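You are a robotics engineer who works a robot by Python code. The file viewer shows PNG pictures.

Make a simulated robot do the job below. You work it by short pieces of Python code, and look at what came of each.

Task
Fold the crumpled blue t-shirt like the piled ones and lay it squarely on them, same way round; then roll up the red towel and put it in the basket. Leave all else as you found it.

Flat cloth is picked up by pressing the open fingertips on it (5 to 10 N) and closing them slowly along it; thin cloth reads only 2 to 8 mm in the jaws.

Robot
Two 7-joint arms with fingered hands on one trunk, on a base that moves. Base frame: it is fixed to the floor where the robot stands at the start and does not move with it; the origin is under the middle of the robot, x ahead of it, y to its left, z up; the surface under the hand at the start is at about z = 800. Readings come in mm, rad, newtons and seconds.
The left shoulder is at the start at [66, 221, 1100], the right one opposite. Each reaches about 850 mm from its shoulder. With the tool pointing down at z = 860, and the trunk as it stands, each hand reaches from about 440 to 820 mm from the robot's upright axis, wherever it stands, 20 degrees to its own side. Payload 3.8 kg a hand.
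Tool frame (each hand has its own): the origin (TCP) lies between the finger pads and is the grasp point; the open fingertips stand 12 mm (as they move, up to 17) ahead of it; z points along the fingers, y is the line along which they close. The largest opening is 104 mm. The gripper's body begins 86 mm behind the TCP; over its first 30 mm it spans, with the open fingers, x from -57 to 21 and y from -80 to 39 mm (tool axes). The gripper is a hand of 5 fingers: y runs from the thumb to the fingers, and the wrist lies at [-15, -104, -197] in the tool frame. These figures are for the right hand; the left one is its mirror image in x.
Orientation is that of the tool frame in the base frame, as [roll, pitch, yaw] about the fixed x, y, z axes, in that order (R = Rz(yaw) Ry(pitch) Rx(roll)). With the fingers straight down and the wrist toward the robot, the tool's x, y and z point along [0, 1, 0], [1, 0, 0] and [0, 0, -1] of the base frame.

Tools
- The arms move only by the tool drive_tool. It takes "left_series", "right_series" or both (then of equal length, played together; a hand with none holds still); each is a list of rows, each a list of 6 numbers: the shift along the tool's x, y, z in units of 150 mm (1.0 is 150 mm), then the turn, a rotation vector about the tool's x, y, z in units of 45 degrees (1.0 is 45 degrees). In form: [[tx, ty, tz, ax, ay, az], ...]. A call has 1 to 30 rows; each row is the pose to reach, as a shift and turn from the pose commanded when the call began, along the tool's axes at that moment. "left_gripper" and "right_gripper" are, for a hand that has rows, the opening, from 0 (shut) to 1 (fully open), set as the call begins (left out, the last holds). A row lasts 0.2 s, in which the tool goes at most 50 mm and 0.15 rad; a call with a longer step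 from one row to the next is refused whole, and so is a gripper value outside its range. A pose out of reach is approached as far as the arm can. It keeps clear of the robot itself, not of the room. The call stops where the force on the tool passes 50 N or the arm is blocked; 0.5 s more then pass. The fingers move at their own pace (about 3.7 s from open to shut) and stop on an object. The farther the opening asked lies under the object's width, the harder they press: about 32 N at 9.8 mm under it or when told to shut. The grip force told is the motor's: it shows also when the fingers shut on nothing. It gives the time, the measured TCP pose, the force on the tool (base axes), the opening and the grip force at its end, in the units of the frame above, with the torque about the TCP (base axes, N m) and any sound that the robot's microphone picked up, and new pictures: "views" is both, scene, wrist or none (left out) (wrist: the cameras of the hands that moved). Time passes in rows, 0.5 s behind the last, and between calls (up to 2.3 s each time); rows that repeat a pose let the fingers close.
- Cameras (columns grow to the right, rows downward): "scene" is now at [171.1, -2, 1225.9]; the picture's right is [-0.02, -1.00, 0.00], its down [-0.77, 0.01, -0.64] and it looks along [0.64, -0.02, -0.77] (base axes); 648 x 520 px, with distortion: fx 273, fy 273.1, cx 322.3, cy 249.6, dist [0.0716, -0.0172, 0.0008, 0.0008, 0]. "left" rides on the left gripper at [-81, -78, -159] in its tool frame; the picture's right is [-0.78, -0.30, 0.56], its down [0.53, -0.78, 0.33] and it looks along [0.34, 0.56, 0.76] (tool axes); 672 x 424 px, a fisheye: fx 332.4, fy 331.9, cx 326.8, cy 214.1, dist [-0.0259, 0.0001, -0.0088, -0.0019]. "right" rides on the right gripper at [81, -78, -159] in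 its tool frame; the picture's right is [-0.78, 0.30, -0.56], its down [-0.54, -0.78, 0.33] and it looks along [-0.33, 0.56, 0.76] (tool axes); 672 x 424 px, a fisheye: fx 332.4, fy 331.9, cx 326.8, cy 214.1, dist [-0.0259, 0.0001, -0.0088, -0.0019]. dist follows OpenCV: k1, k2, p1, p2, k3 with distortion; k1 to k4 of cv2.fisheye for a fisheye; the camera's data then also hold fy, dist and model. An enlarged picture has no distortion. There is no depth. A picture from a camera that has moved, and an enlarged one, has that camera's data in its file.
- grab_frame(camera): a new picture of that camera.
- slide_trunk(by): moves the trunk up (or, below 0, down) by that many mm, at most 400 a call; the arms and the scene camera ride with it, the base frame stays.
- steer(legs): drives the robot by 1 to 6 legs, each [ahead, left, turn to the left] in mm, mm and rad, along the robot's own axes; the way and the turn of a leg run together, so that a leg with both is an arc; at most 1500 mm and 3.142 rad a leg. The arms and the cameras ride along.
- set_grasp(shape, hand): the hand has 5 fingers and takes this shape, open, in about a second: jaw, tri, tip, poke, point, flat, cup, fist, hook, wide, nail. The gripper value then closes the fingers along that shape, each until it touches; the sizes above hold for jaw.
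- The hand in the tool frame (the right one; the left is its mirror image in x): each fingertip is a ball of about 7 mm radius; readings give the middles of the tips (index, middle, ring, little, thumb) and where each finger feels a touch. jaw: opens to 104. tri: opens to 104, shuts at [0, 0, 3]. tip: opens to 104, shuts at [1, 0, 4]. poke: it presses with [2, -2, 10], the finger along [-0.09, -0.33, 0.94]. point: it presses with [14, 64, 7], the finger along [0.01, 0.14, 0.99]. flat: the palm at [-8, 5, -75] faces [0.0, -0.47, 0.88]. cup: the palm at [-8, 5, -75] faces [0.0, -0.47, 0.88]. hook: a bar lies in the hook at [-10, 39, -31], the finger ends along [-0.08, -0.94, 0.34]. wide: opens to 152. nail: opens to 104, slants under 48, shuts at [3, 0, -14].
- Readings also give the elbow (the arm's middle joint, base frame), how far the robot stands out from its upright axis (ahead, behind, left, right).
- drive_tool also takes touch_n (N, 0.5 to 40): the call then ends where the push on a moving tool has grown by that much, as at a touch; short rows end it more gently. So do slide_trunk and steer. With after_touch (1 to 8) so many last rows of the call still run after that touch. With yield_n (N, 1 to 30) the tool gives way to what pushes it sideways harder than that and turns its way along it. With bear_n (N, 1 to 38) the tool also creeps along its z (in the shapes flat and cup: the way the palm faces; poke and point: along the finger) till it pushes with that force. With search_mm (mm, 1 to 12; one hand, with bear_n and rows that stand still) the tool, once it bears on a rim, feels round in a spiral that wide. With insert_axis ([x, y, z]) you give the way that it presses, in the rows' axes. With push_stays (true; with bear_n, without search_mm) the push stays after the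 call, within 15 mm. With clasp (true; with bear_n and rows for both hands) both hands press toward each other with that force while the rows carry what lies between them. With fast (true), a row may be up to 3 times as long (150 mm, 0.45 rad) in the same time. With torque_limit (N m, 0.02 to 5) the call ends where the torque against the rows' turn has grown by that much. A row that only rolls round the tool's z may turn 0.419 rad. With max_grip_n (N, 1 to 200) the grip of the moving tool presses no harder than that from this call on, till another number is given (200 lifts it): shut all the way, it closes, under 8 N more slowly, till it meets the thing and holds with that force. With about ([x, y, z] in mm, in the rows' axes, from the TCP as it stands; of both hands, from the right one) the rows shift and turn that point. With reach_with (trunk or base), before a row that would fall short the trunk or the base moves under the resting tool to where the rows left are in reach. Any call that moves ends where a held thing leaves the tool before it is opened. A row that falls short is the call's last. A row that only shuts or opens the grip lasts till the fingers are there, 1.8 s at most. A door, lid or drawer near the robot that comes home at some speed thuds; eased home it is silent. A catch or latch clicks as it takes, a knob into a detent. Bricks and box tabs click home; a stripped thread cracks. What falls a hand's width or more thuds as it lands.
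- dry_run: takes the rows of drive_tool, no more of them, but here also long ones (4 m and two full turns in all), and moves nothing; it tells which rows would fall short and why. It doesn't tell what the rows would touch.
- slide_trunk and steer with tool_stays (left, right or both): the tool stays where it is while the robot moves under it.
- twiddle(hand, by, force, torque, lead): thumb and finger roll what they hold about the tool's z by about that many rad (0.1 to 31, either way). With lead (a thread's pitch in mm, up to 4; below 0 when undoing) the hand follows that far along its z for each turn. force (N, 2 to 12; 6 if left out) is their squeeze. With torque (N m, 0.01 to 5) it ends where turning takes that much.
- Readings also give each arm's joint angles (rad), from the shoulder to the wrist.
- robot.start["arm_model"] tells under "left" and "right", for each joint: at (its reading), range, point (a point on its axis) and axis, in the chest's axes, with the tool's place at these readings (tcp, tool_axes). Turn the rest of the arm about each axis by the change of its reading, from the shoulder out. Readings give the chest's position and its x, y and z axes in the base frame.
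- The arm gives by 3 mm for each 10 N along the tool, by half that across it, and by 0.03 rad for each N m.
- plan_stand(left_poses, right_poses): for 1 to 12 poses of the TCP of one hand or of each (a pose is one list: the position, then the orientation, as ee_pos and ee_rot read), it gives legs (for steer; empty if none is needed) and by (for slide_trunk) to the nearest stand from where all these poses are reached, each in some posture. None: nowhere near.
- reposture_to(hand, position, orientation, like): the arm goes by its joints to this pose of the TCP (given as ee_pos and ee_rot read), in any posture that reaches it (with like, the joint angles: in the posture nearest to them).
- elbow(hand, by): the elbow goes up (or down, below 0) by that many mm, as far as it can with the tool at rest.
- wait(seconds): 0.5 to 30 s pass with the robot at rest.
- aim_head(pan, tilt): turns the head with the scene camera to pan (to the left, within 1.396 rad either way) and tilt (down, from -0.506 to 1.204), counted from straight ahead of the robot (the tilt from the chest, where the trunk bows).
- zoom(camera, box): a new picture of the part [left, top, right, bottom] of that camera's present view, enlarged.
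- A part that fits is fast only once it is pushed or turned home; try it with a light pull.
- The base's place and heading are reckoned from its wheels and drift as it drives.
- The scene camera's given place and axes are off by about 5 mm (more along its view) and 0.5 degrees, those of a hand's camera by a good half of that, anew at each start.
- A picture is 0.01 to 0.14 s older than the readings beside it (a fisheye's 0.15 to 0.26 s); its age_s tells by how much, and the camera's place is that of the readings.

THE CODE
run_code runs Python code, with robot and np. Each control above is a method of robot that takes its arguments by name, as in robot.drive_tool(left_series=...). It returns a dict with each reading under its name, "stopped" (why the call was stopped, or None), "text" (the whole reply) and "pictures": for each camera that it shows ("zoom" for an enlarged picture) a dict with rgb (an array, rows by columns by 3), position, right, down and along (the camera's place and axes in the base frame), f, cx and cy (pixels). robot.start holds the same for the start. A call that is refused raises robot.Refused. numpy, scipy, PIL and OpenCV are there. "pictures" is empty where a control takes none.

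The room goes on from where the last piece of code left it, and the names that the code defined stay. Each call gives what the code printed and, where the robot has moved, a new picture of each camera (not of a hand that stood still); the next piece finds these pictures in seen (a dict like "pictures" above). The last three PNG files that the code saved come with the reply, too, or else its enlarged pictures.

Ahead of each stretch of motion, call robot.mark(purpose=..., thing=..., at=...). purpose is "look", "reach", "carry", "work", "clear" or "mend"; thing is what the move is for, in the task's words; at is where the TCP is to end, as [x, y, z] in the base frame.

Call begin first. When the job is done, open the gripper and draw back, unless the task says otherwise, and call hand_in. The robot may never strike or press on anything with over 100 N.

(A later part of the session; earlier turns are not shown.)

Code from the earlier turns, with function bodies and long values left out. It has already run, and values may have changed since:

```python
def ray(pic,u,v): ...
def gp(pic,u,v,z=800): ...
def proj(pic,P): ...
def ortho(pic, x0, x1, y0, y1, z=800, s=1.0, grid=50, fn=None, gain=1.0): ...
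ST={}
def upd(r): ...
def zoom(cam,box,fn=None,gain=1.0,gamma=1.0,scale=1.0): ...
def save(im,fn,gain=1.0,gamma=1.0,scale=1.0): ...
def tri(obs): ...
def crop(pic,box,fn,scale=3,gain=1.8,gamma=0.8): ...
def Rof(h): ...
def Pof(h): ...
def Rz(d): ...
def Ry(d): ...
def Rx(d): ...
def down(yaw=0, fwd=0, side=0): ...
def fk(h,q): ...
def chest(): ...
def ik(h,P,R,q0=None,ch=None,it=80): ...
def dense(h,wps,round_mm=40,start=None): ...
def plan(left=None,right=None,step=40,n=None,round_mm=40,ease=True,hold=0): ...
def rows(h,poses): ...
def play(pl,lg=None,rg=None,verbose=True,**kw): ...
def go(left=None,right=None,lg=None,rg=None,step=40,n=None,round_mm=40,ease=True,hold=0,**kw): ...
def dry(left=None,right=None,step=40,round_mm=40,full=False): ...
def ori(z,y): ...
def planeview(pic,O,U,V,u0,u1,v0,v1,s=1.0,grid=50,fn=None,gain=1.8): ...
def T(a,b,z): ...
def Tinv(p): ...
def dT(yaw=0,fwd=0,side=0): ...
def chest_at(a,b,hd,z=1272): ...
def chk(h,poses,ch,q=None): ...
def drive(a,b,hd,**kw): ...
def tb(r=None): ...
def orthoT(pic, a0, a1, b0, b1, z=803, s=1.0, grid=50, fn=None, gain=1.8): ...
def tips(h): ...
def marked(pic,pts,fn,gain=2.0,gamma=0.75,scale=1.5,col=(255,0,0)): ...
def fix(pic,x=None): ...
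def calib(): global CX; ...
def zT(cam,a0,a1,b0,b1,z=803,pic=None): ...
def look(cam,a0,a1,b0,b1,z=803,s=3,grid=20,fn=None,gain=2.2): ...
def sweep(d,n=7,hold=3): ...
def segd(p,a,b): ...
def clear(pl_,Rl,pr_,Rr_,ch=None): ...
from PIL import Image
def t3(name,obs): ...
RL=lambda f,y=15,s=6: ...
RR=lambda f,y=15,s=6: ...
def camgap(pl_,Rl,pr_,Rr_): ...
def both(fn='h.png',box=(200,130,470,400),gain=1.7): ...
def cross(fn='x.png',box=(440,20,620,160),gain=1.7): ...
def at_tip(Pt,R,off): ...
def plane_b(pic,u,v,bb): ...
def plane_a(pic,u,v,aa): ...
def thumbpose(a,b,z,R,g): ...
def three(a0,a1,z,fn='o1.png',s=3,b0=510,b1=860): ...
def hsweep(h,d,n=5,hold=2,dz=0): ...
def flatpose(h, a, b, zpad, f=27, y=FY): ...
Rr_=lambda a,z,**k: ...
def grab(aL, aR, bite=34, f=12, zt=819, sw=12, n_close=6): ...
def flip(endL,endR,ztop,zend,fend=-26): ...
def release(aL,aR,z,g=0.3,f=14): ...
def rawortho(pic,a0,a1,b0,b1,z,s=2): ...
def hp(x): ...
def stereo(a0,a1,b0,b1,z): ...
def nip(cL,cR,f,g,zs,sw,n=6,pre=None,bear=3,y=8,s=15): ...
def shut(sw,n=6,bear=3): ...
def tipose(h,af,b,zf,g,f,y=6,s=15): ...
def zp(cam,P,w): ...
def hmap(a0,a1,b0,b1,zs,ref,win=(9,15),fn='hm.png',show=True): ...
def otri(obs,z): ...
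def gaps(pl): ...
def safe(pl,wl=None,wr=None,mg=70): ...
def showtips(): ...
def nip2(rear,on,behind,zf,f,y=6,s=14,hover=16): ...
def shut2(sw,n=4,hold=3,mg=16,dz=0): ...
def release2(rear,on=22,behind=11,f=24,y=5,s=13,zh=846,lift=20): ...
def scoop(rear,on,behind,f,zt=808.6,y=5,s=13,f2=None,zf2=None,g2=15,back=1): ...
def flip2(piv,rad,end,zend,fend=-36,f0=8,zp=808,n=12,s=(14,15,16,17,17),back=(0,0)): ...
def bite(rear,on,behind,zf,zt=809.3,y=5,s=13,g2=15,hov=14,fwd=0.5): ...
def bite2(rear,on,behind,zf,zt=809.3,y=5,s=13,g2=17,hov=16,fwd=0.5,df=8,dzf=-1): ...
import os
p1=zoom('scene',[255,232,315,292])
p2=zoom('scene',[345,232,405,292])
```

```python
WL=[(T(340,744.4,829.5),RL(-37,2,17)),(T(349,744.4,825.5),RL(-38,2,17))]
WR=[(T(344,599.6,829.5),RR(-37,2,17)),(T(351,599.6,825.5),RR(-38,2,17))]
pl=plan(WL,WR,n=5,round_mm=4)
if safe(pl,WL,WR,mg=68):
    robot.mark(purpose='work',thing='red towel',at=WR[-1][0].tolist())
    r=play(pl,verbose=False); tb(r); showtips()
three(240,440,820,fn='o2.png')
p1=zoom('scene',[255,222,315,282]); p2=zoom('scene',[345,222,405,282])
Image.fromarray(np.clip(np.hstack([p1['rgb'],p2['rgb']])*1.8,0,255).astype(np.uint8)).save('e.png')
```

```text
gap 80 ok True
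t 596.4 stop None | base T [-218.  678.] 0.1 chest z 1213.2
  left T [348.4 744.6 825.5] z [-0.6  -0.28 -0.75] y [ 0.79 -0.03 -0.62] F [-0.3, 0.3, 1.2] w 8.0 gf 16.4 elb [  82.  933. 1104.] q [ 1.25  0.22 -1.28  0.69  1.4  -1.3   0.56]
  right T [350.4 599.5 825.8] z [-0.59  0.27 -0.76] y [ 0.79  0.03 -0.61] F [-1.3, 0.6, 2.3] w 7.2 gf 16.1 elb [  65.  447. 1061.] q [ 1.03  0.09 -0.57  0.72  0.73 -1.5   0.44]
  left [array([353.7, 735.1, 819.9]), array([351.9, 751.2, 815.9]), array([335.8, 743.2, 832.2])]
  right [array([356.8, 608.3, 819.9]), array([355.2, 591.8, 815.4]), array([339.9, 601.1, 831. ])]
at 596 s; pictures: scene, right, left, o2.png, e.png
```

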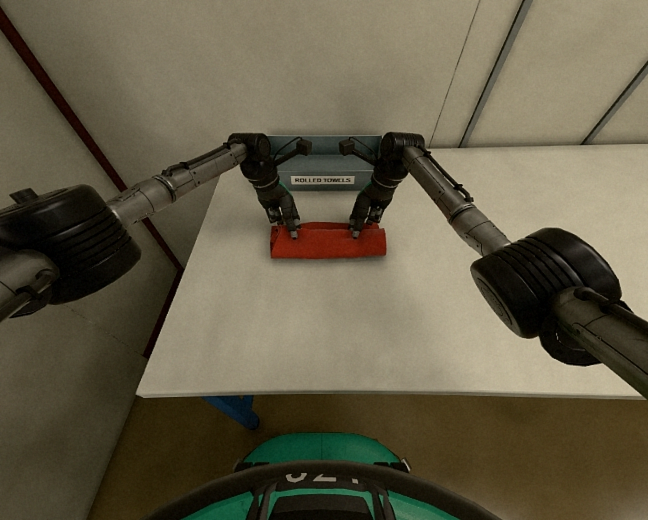

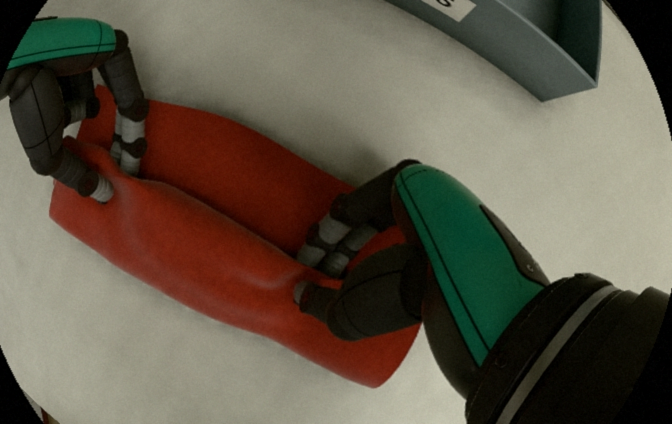

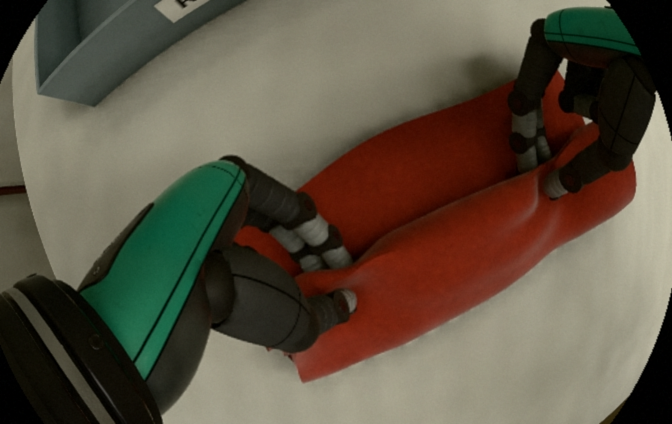

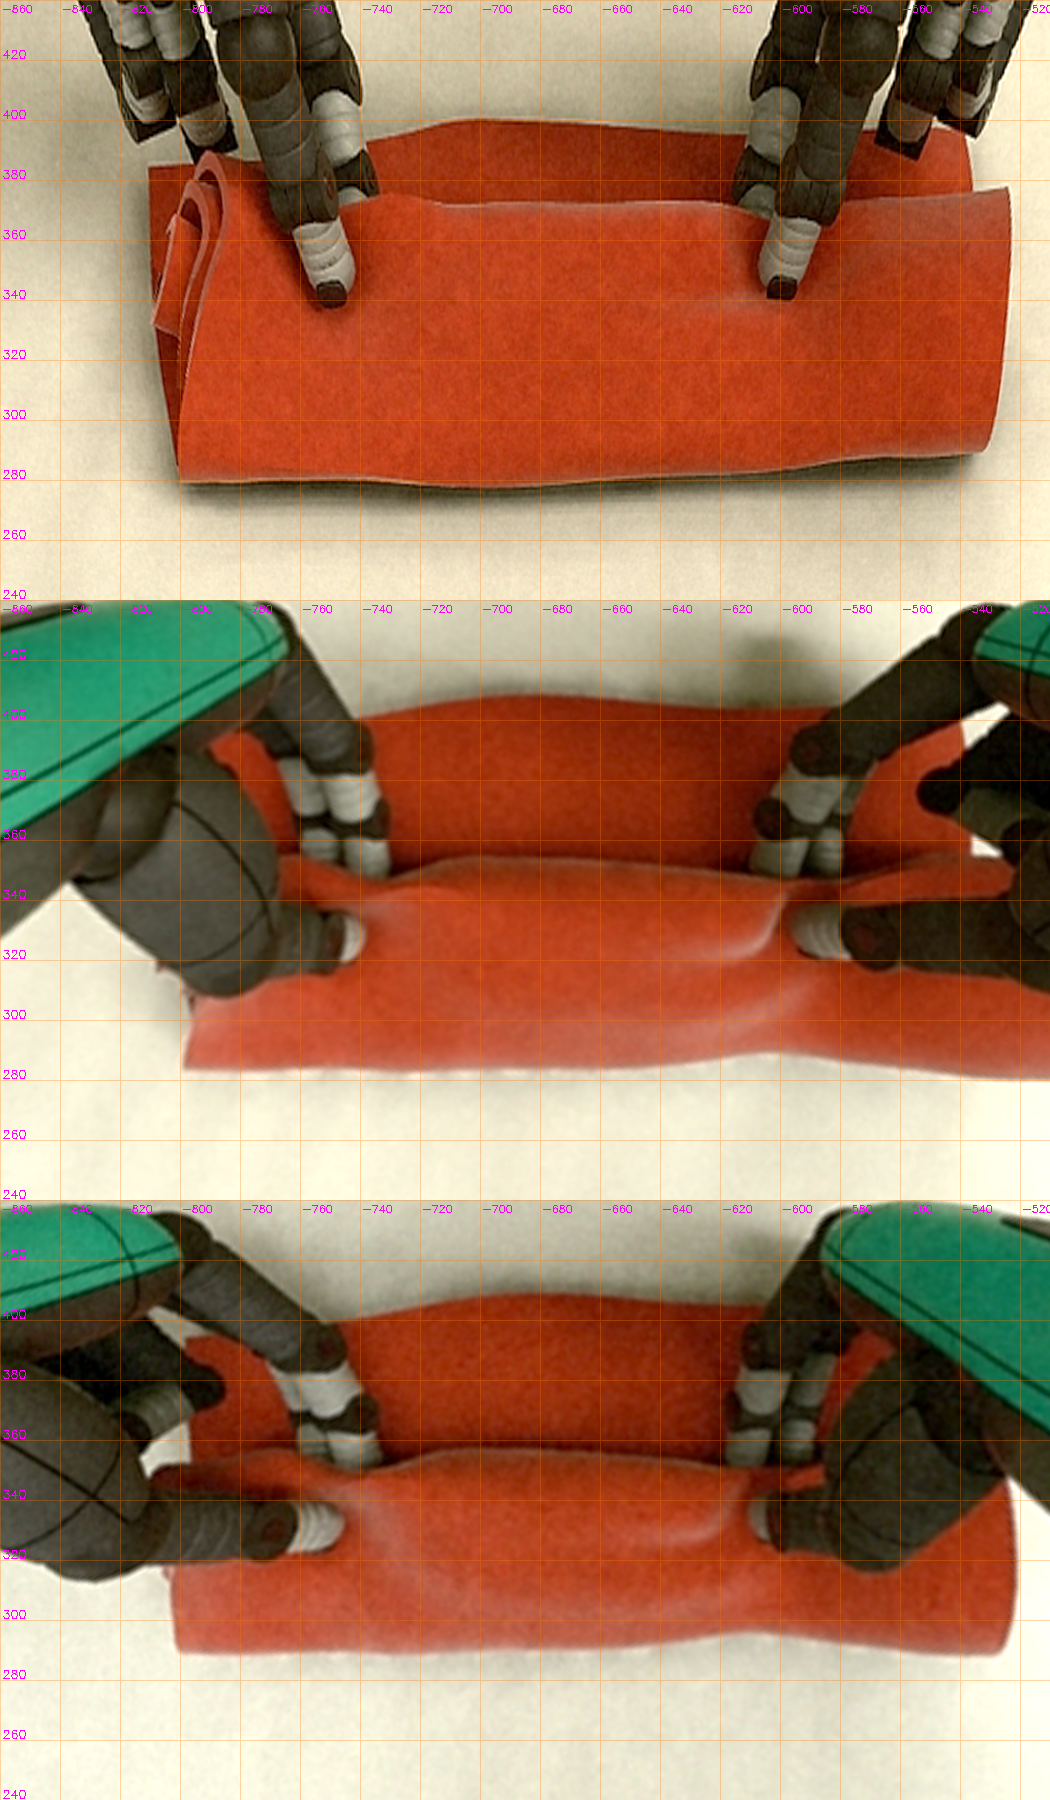

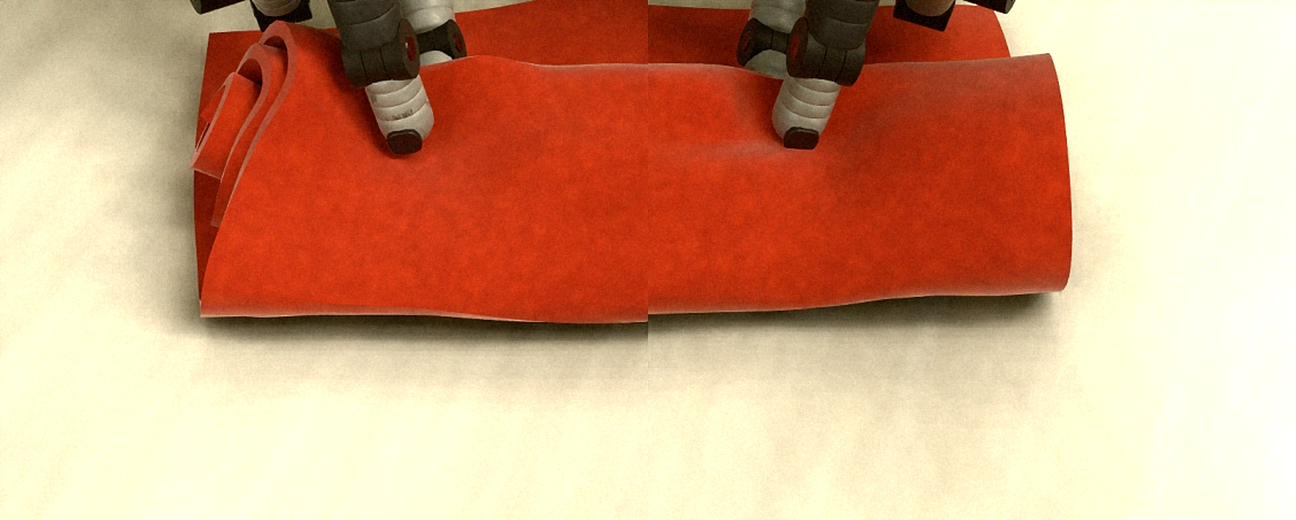

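```python
r=release2({'left':280,'right':290},on=40,behind=12,f=21,zh=864,lift=31)
three(240,440,820,fn='o2.png')
p1=zoom('scene',[255,215,315,275]); p2=zoom('scene',[345,215,405,275])
Image.fromarray(np.clip(np.hstack([p1['rgb'],p2['rgb']])*1.8,0,255).astype(np.uint8)).save('e.png')
```

```text
gap 81 ok True
t 600.8 stop None | base T [-218.  678.] 0.1 chest z 1212.7
  left T [294.3 745.6 860.5] z [ 0.33 -0.25 -0.91] y [ 0.93 -0.09  0.36] F [-0.2, 0.2, 0.3] w 38.8 gf 0.1 elb [ -29. 1097. 1066.] q [ 0.89  0.84 -1.37  1.97 -0.02 -0.85  1.52]
  right T [303.7 600.  859.6] z [ 0.32  0.25 -0.91] y [0.93 0.08 0.35] F [0.2, 0.5, -0.6] w 38.4 gf 0.2 elb [-117.  332.  954.] q [ 0.26  0.49 -0.57  1.94  0.07 -0.85  0.76]
  left [array([318.2, 734.9, 867.9]), array([321.1, 751.9, 865. ]), array([270.6, 748. , 847.9])]
  right [array([327.6, 612.1, 866.6]), array([330. , 594.3, 862.9]), array([279.2, 598.4, 847.4])]
at 601 s; pictures: scene, right, left, o2.png, e.png
```

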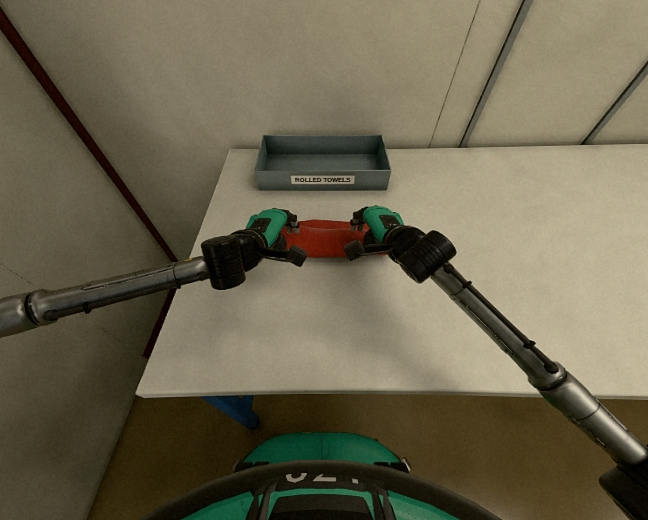

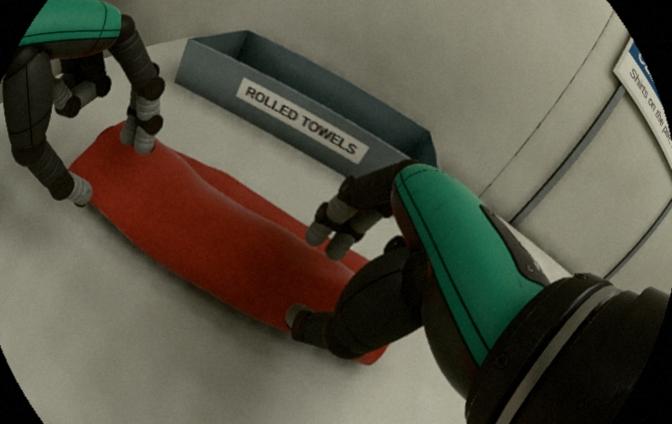

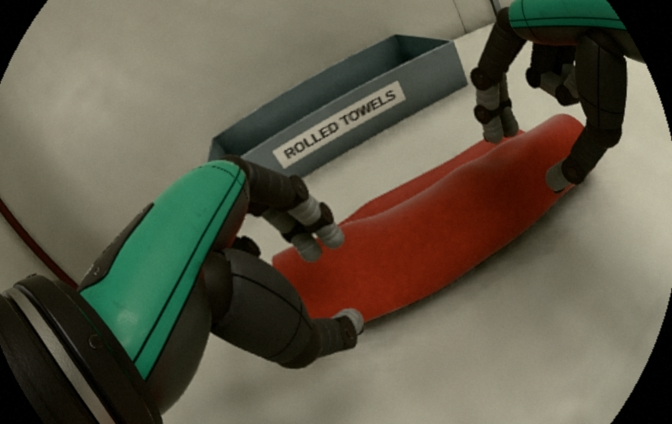

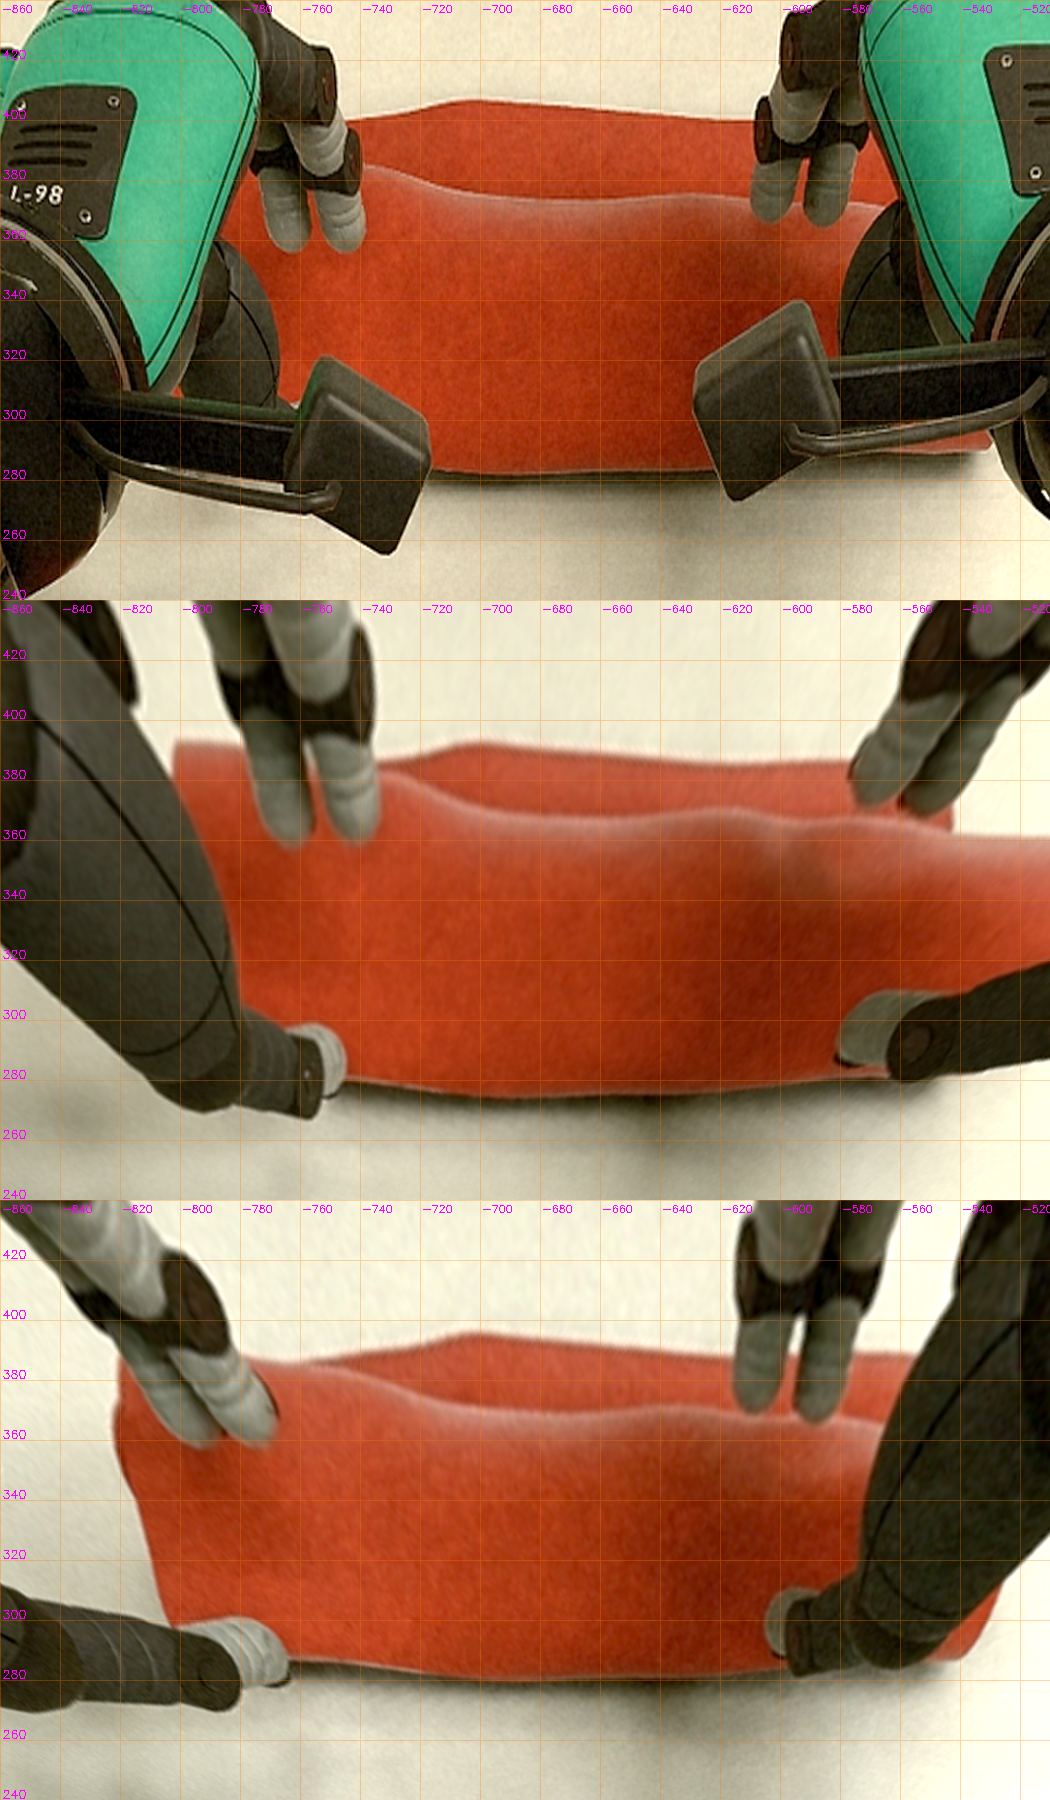

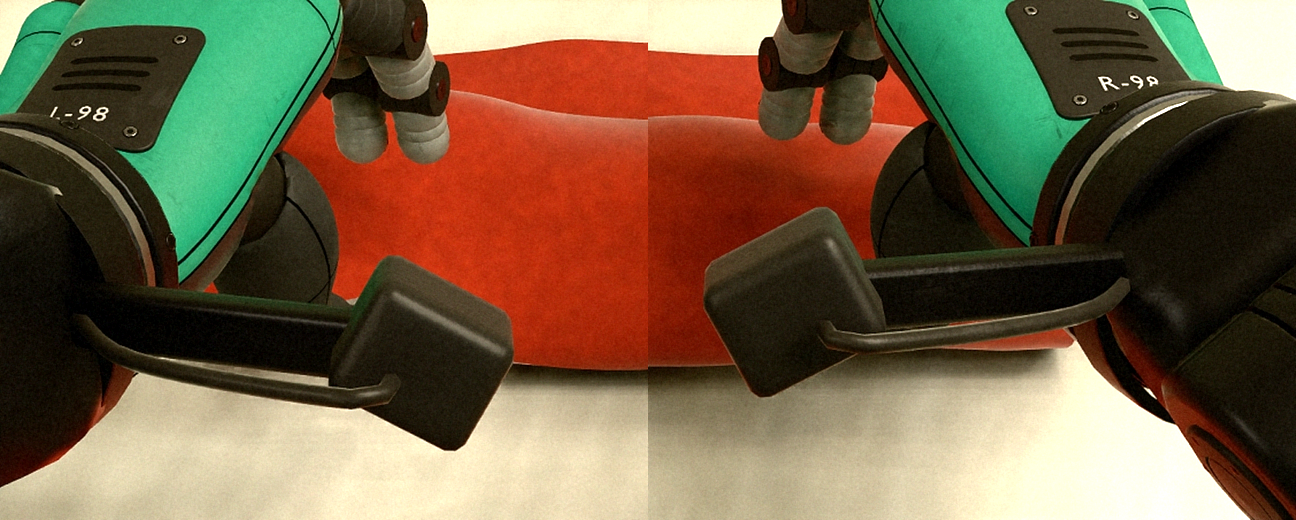

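```python
robot.mark(purpose='reach',thing='red towel',at=Pof('right').tolist())
r=drive(-187,680,0,tool_stays='both'); showtips()
three(240,440,820,fn='o2.png')
```

```text
t 602.5 stop None | base T [-190.  679.] 0.3 chest z 1213.6
  left T [293.7 746.5 859.6] z [ 0.33 -0.25 -0.91] y [ 0.93 -0.08  0.36] F [-0.1, 0.5, 0.2] w 38.8 gf 0.0 elb [ -10. 1108. 1066.] q [ 0.85  0.88 -1.38  2.07 -0.08 -0.91  1.57]
  right T [304.8 600.7 859.9] z [ 0.32  0.25 -0.91] y [0.93 0.08 0.35] F [0.1, 0.0, -0.5] w 38.4 gf 0.1 elb [-109.  325.  953.] q [ 0.16  0.53 -0.56  2.05  0.03 -0.86  0.79]
  left [array([317.5, 735.8, 866.9]), array([320.4, 752.8, 864. ]), array([269.9, 748.8, 847.1])]
  right [array([328.6, 612.8, 866.9]), array([331.1, 595. , 863.3]), array([280.3, 599. , 847.7])]
at 603 s; pictures: scene, o2.png
```

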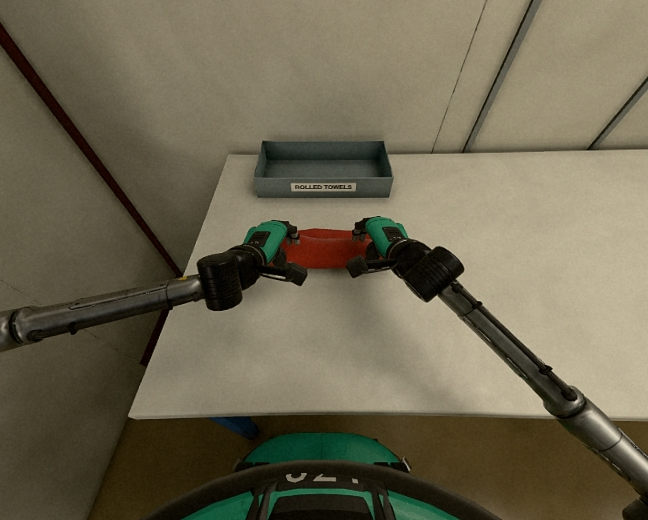

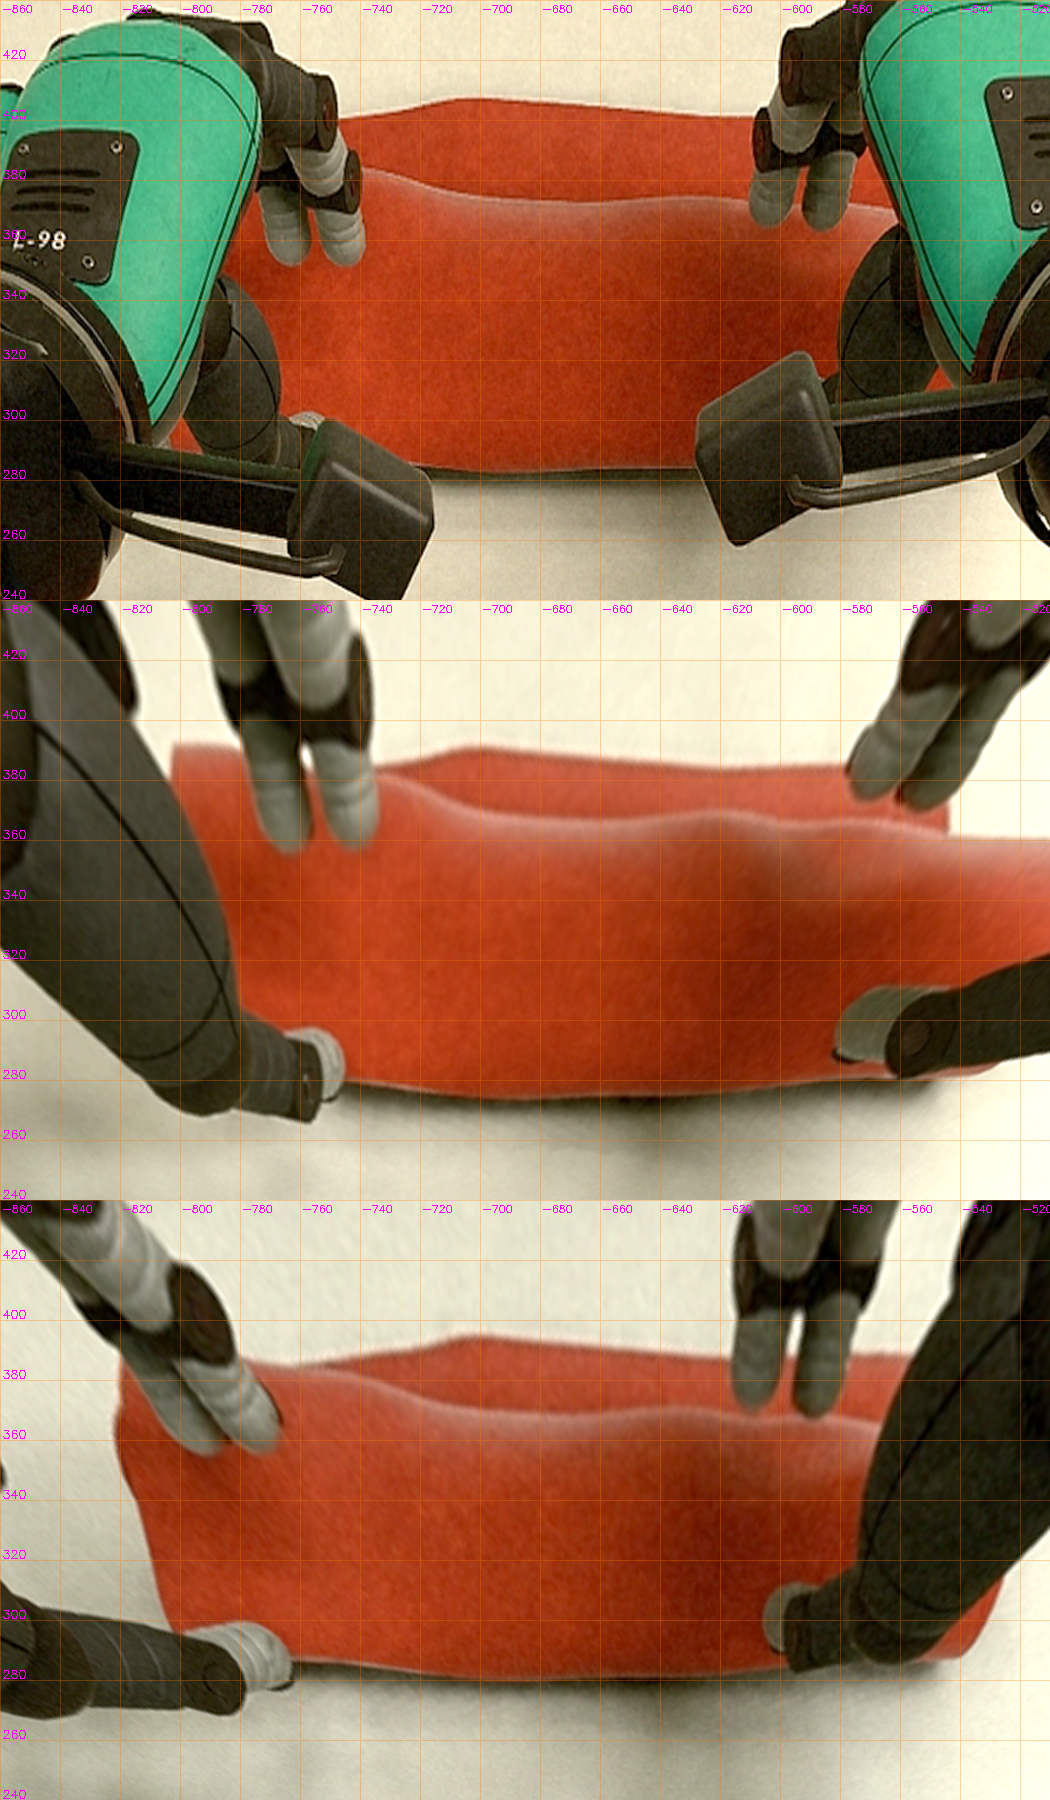

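```python
r=bite2({'left':290,'right':292},43,10,826)
if r is not None and not r['stopped']:
    r=shut2(3,n=3,hold=1,mg=16)
cross('x.png'); three(240,440,820,fn='o2.png')
```

```text
g 40.8 f 20.5
gap 82 ok True
t 604.2 stop None | base T [-190.  679.] 0.3 chest z 1213.7
  left T [304.3 744.5 823.1] z [ 0.32 -0.25 -0.91] y [ 0.93 -0.09  0.36] F [-0.2, 0.2, 2.5] w 41.8 gf 0.1 elb [  -9. 1095. 1049.] q [ 0.8   0.82 -1.39  1.94 -0.15 -0.84  1.6 ]
  right T [306.  600.1 823.3] z [ 0.33  0.25 -0.91] y [0.93 0.08 0.36] F [-0.4, 0.5, 2.7] w 41.8 gf 0.2 elb [-118.  333.  948.] q [ 0.13  0.5  -0.56  1.95 -0.03 -0.75  0.8 ]
  left [array([329.9, 733.2, 831.3]), array([333.3, 749.1, 827.5]), array([279.1, 746.1, 810.5])]
  right [array([331.8, 611.6, 832.4]), array([334.3, 595.1, 827.1]), array([280.1, 598.5, 810.7])]
t 605.7 stop None | base T [-190.  679.] 0.3 chest z 1213.7
  left T [314.9 745.5 822.3] z [ 0.44 -0.27 -0.86] y [ 0.88 -0.08  0.47] F [-1.2, 0.0, 2.7] w 12.2 gf 3.9 elb [ -20. 1091. 1035.] q [ 0.72  0.8  -1.35  1.9  -0.41 -0.79  1.72]
  right T [316.8 600.8 824.1] z [ 0.43  0.26 -0.86] y [0.88 0.08 0.47] F [-1.2, 0.9, 4.0] w 18.2 gf 11.2 elb [-132.  344.  942.] q [ 0.08  0.45 -0.53  1.91 -0.17 -0.6   0.83]
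  left [array([324.4, 736. , 826.3]), array([328.2, 752.4, 823.9]), array([308.1, 745. , 817.8])]
  right [array([329.9, 611.2, 830.4]), array([334.7, 594.9, 827.2]), array([309. , 600.8, 818.9])]
t 607.0 stop None | base T [-190.  679.] 0.3 chest z 1213.7
  left T [317.9 744.9 822.8] z [ 0.44 -0.27 -0.86] y [ 0.88 -0.08  0.48] F [-0.9, -0.5, 3.0] w 8.4 gf 16.3 elb [ -19. 1090. 1035.] q [ 0.72  0.8  -1.34  1.88 -0.4  -0.79  1.72]
  right T [319.9 599.9 824.2] z [ 0.44  0.26 -0.86] y [0.88 0.08 0.47] F [-1.4, 0.2, 4.3] w 15.2 gf 16.4 elb [-129.  345.  942.] q [ 0.08  0.45 -0.53  1.9  -0.17 -0.59  0.83]
  left [array([326.3, 736.2, 826.6]), array([329.4, 751.3, 823.7]), array([311.9, 744.7, 819.5])]
  right [array([332.3, 611.2, 829.5]), array([336.2, 594.1, 826.6]), array([312.1, 600. , 819. ])]
[[-7.6, 9.8, 2.8], [8.1, 10.0, 2.6], [25.5, -4.7, -65.2], [36.3, -5.2, -71.1], [-0.7, -6.8, 0.2]] [[9.5, 14.3, 3.9], [-8.3, 15.0, 3.6], [-25.0, -4.2, -65.3], [-37.9, -4.6, -70.5], [0.5, -9.3, 1.1]]
at 607 s; pictures: scene, right, left, x.png, o2.png
```

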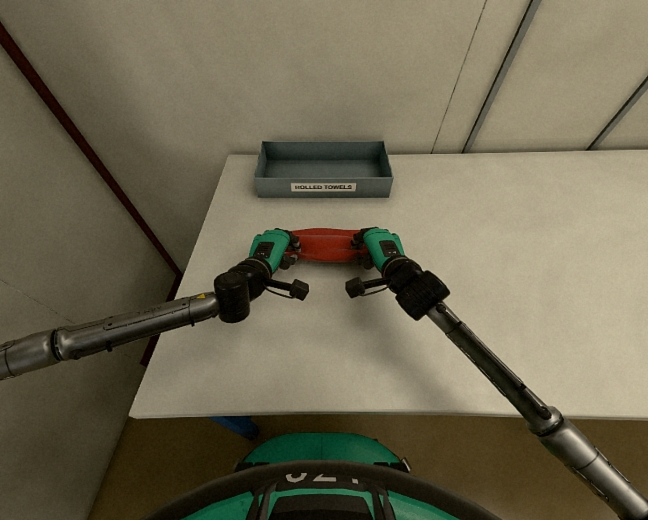

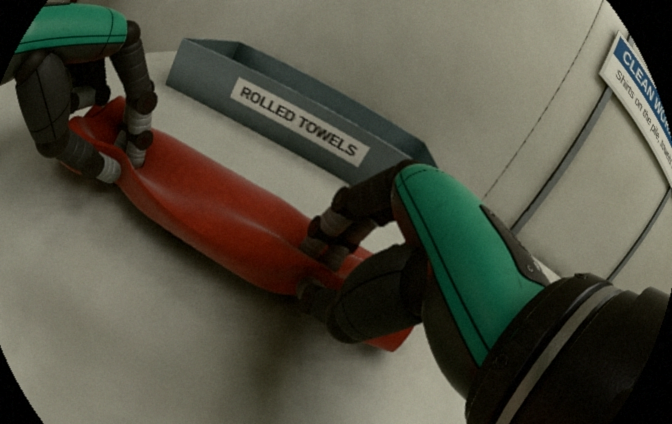

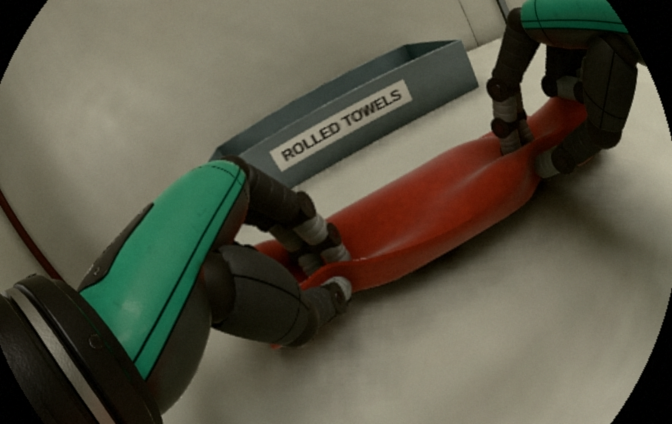

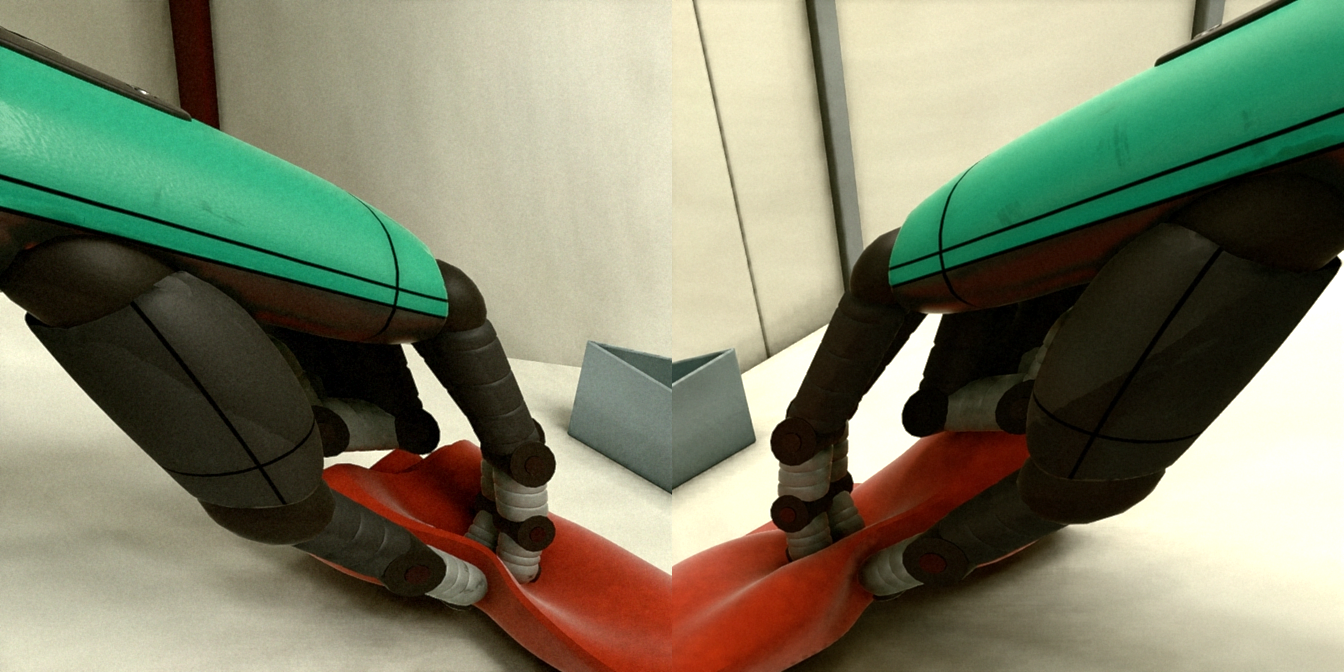

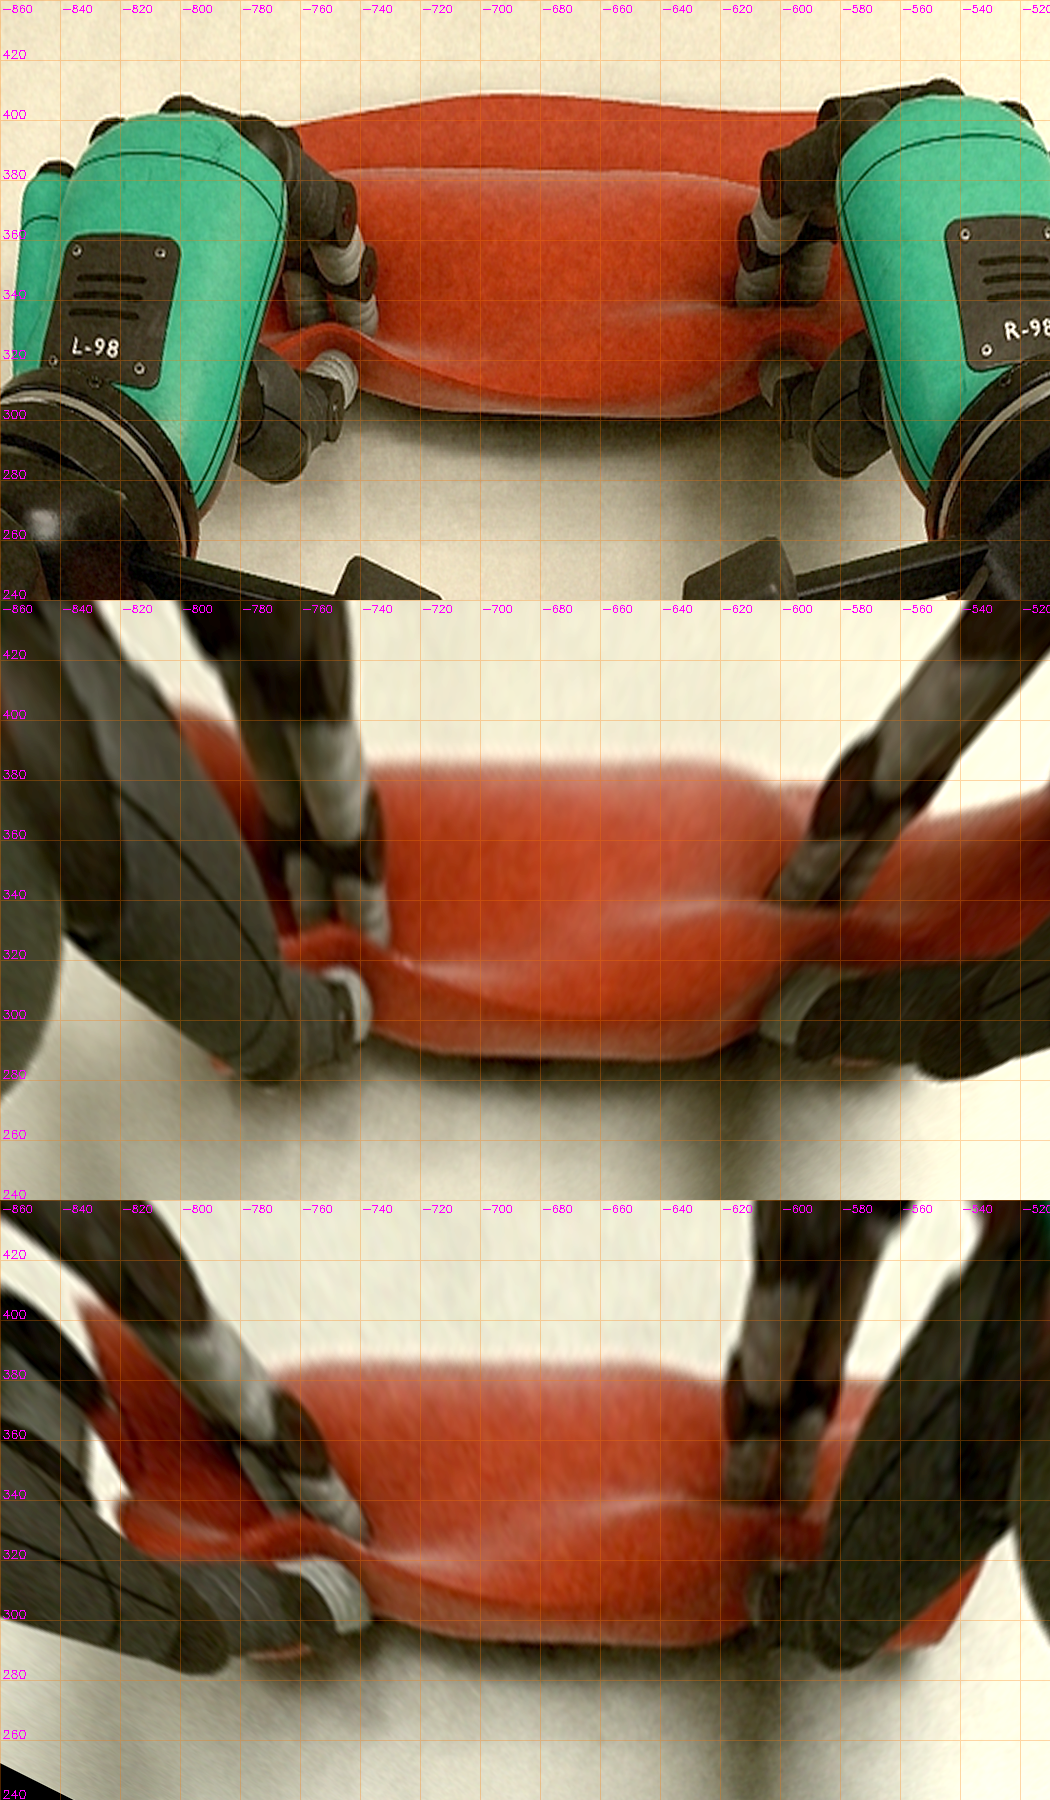

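```python
r=flip2({'left':345,'right':345},47,{'left':396,'right':398},829,fend=-34,f0=16,zp=814,n=13)
three(280,480,820,fn='o2.png')
p1=zoom('scene',[250,205,315,270]); p2=zoom('scene',[345,205,410,270])
Image.fromarray(np.clip(np.hstack([p1['rgb'],p2['rgb']])*1.8,0,255).astype(np.uint8)).save('e.png')
```

```text
[[312.0, 847.0], [332.0, 859.0], [358.0, 860.0], [380.0, 850.0], [396.0, 829.0]] [[312.0, 847.0], [332.0, 859.0], [359.0, 860.0], [382.0, 850.0], [398.0, 829.0]]
gap 81 ok True
t 610.3 stop None | base T [-190.  679.] 0.3 chest z 1213.8
  left T [396.6 745.  829.4] z [-0.55 -0.28 -0.79] y [ 0.83 -0.03 -0.56] F [1.0, 0.0, 3.0] w 4.9 gf 16.1 elb [ 116.  930. 1110.] q [ 1.27  0.2  -1.31  0.66  1.4  -1.24  0.53]
  right T [400.1 601.1 829.3] z [-0.55  0.28 -0.79] y [ 0.83  0.03 -0.56] F [1.0, 0.7, 4.9] w 9.5 gf 16.3 elb [ 101.  452. 1070.] q [ 1.06  0.08 -0.57  0.66  0.72 -1.43  0.4 ]
  left [array([402.1, 736.8, 823.8]), array([400.7, 752.4, 821.3]), array([387.4, 744.8, 833.1])]
  right [array([408.2, 611.4, 823.7]), array([405.7, 593.6, 818.8]), array([391. , 601. , 833.4])]
at 610 s; pictures: scene, right, left, o2.png, e.png
```

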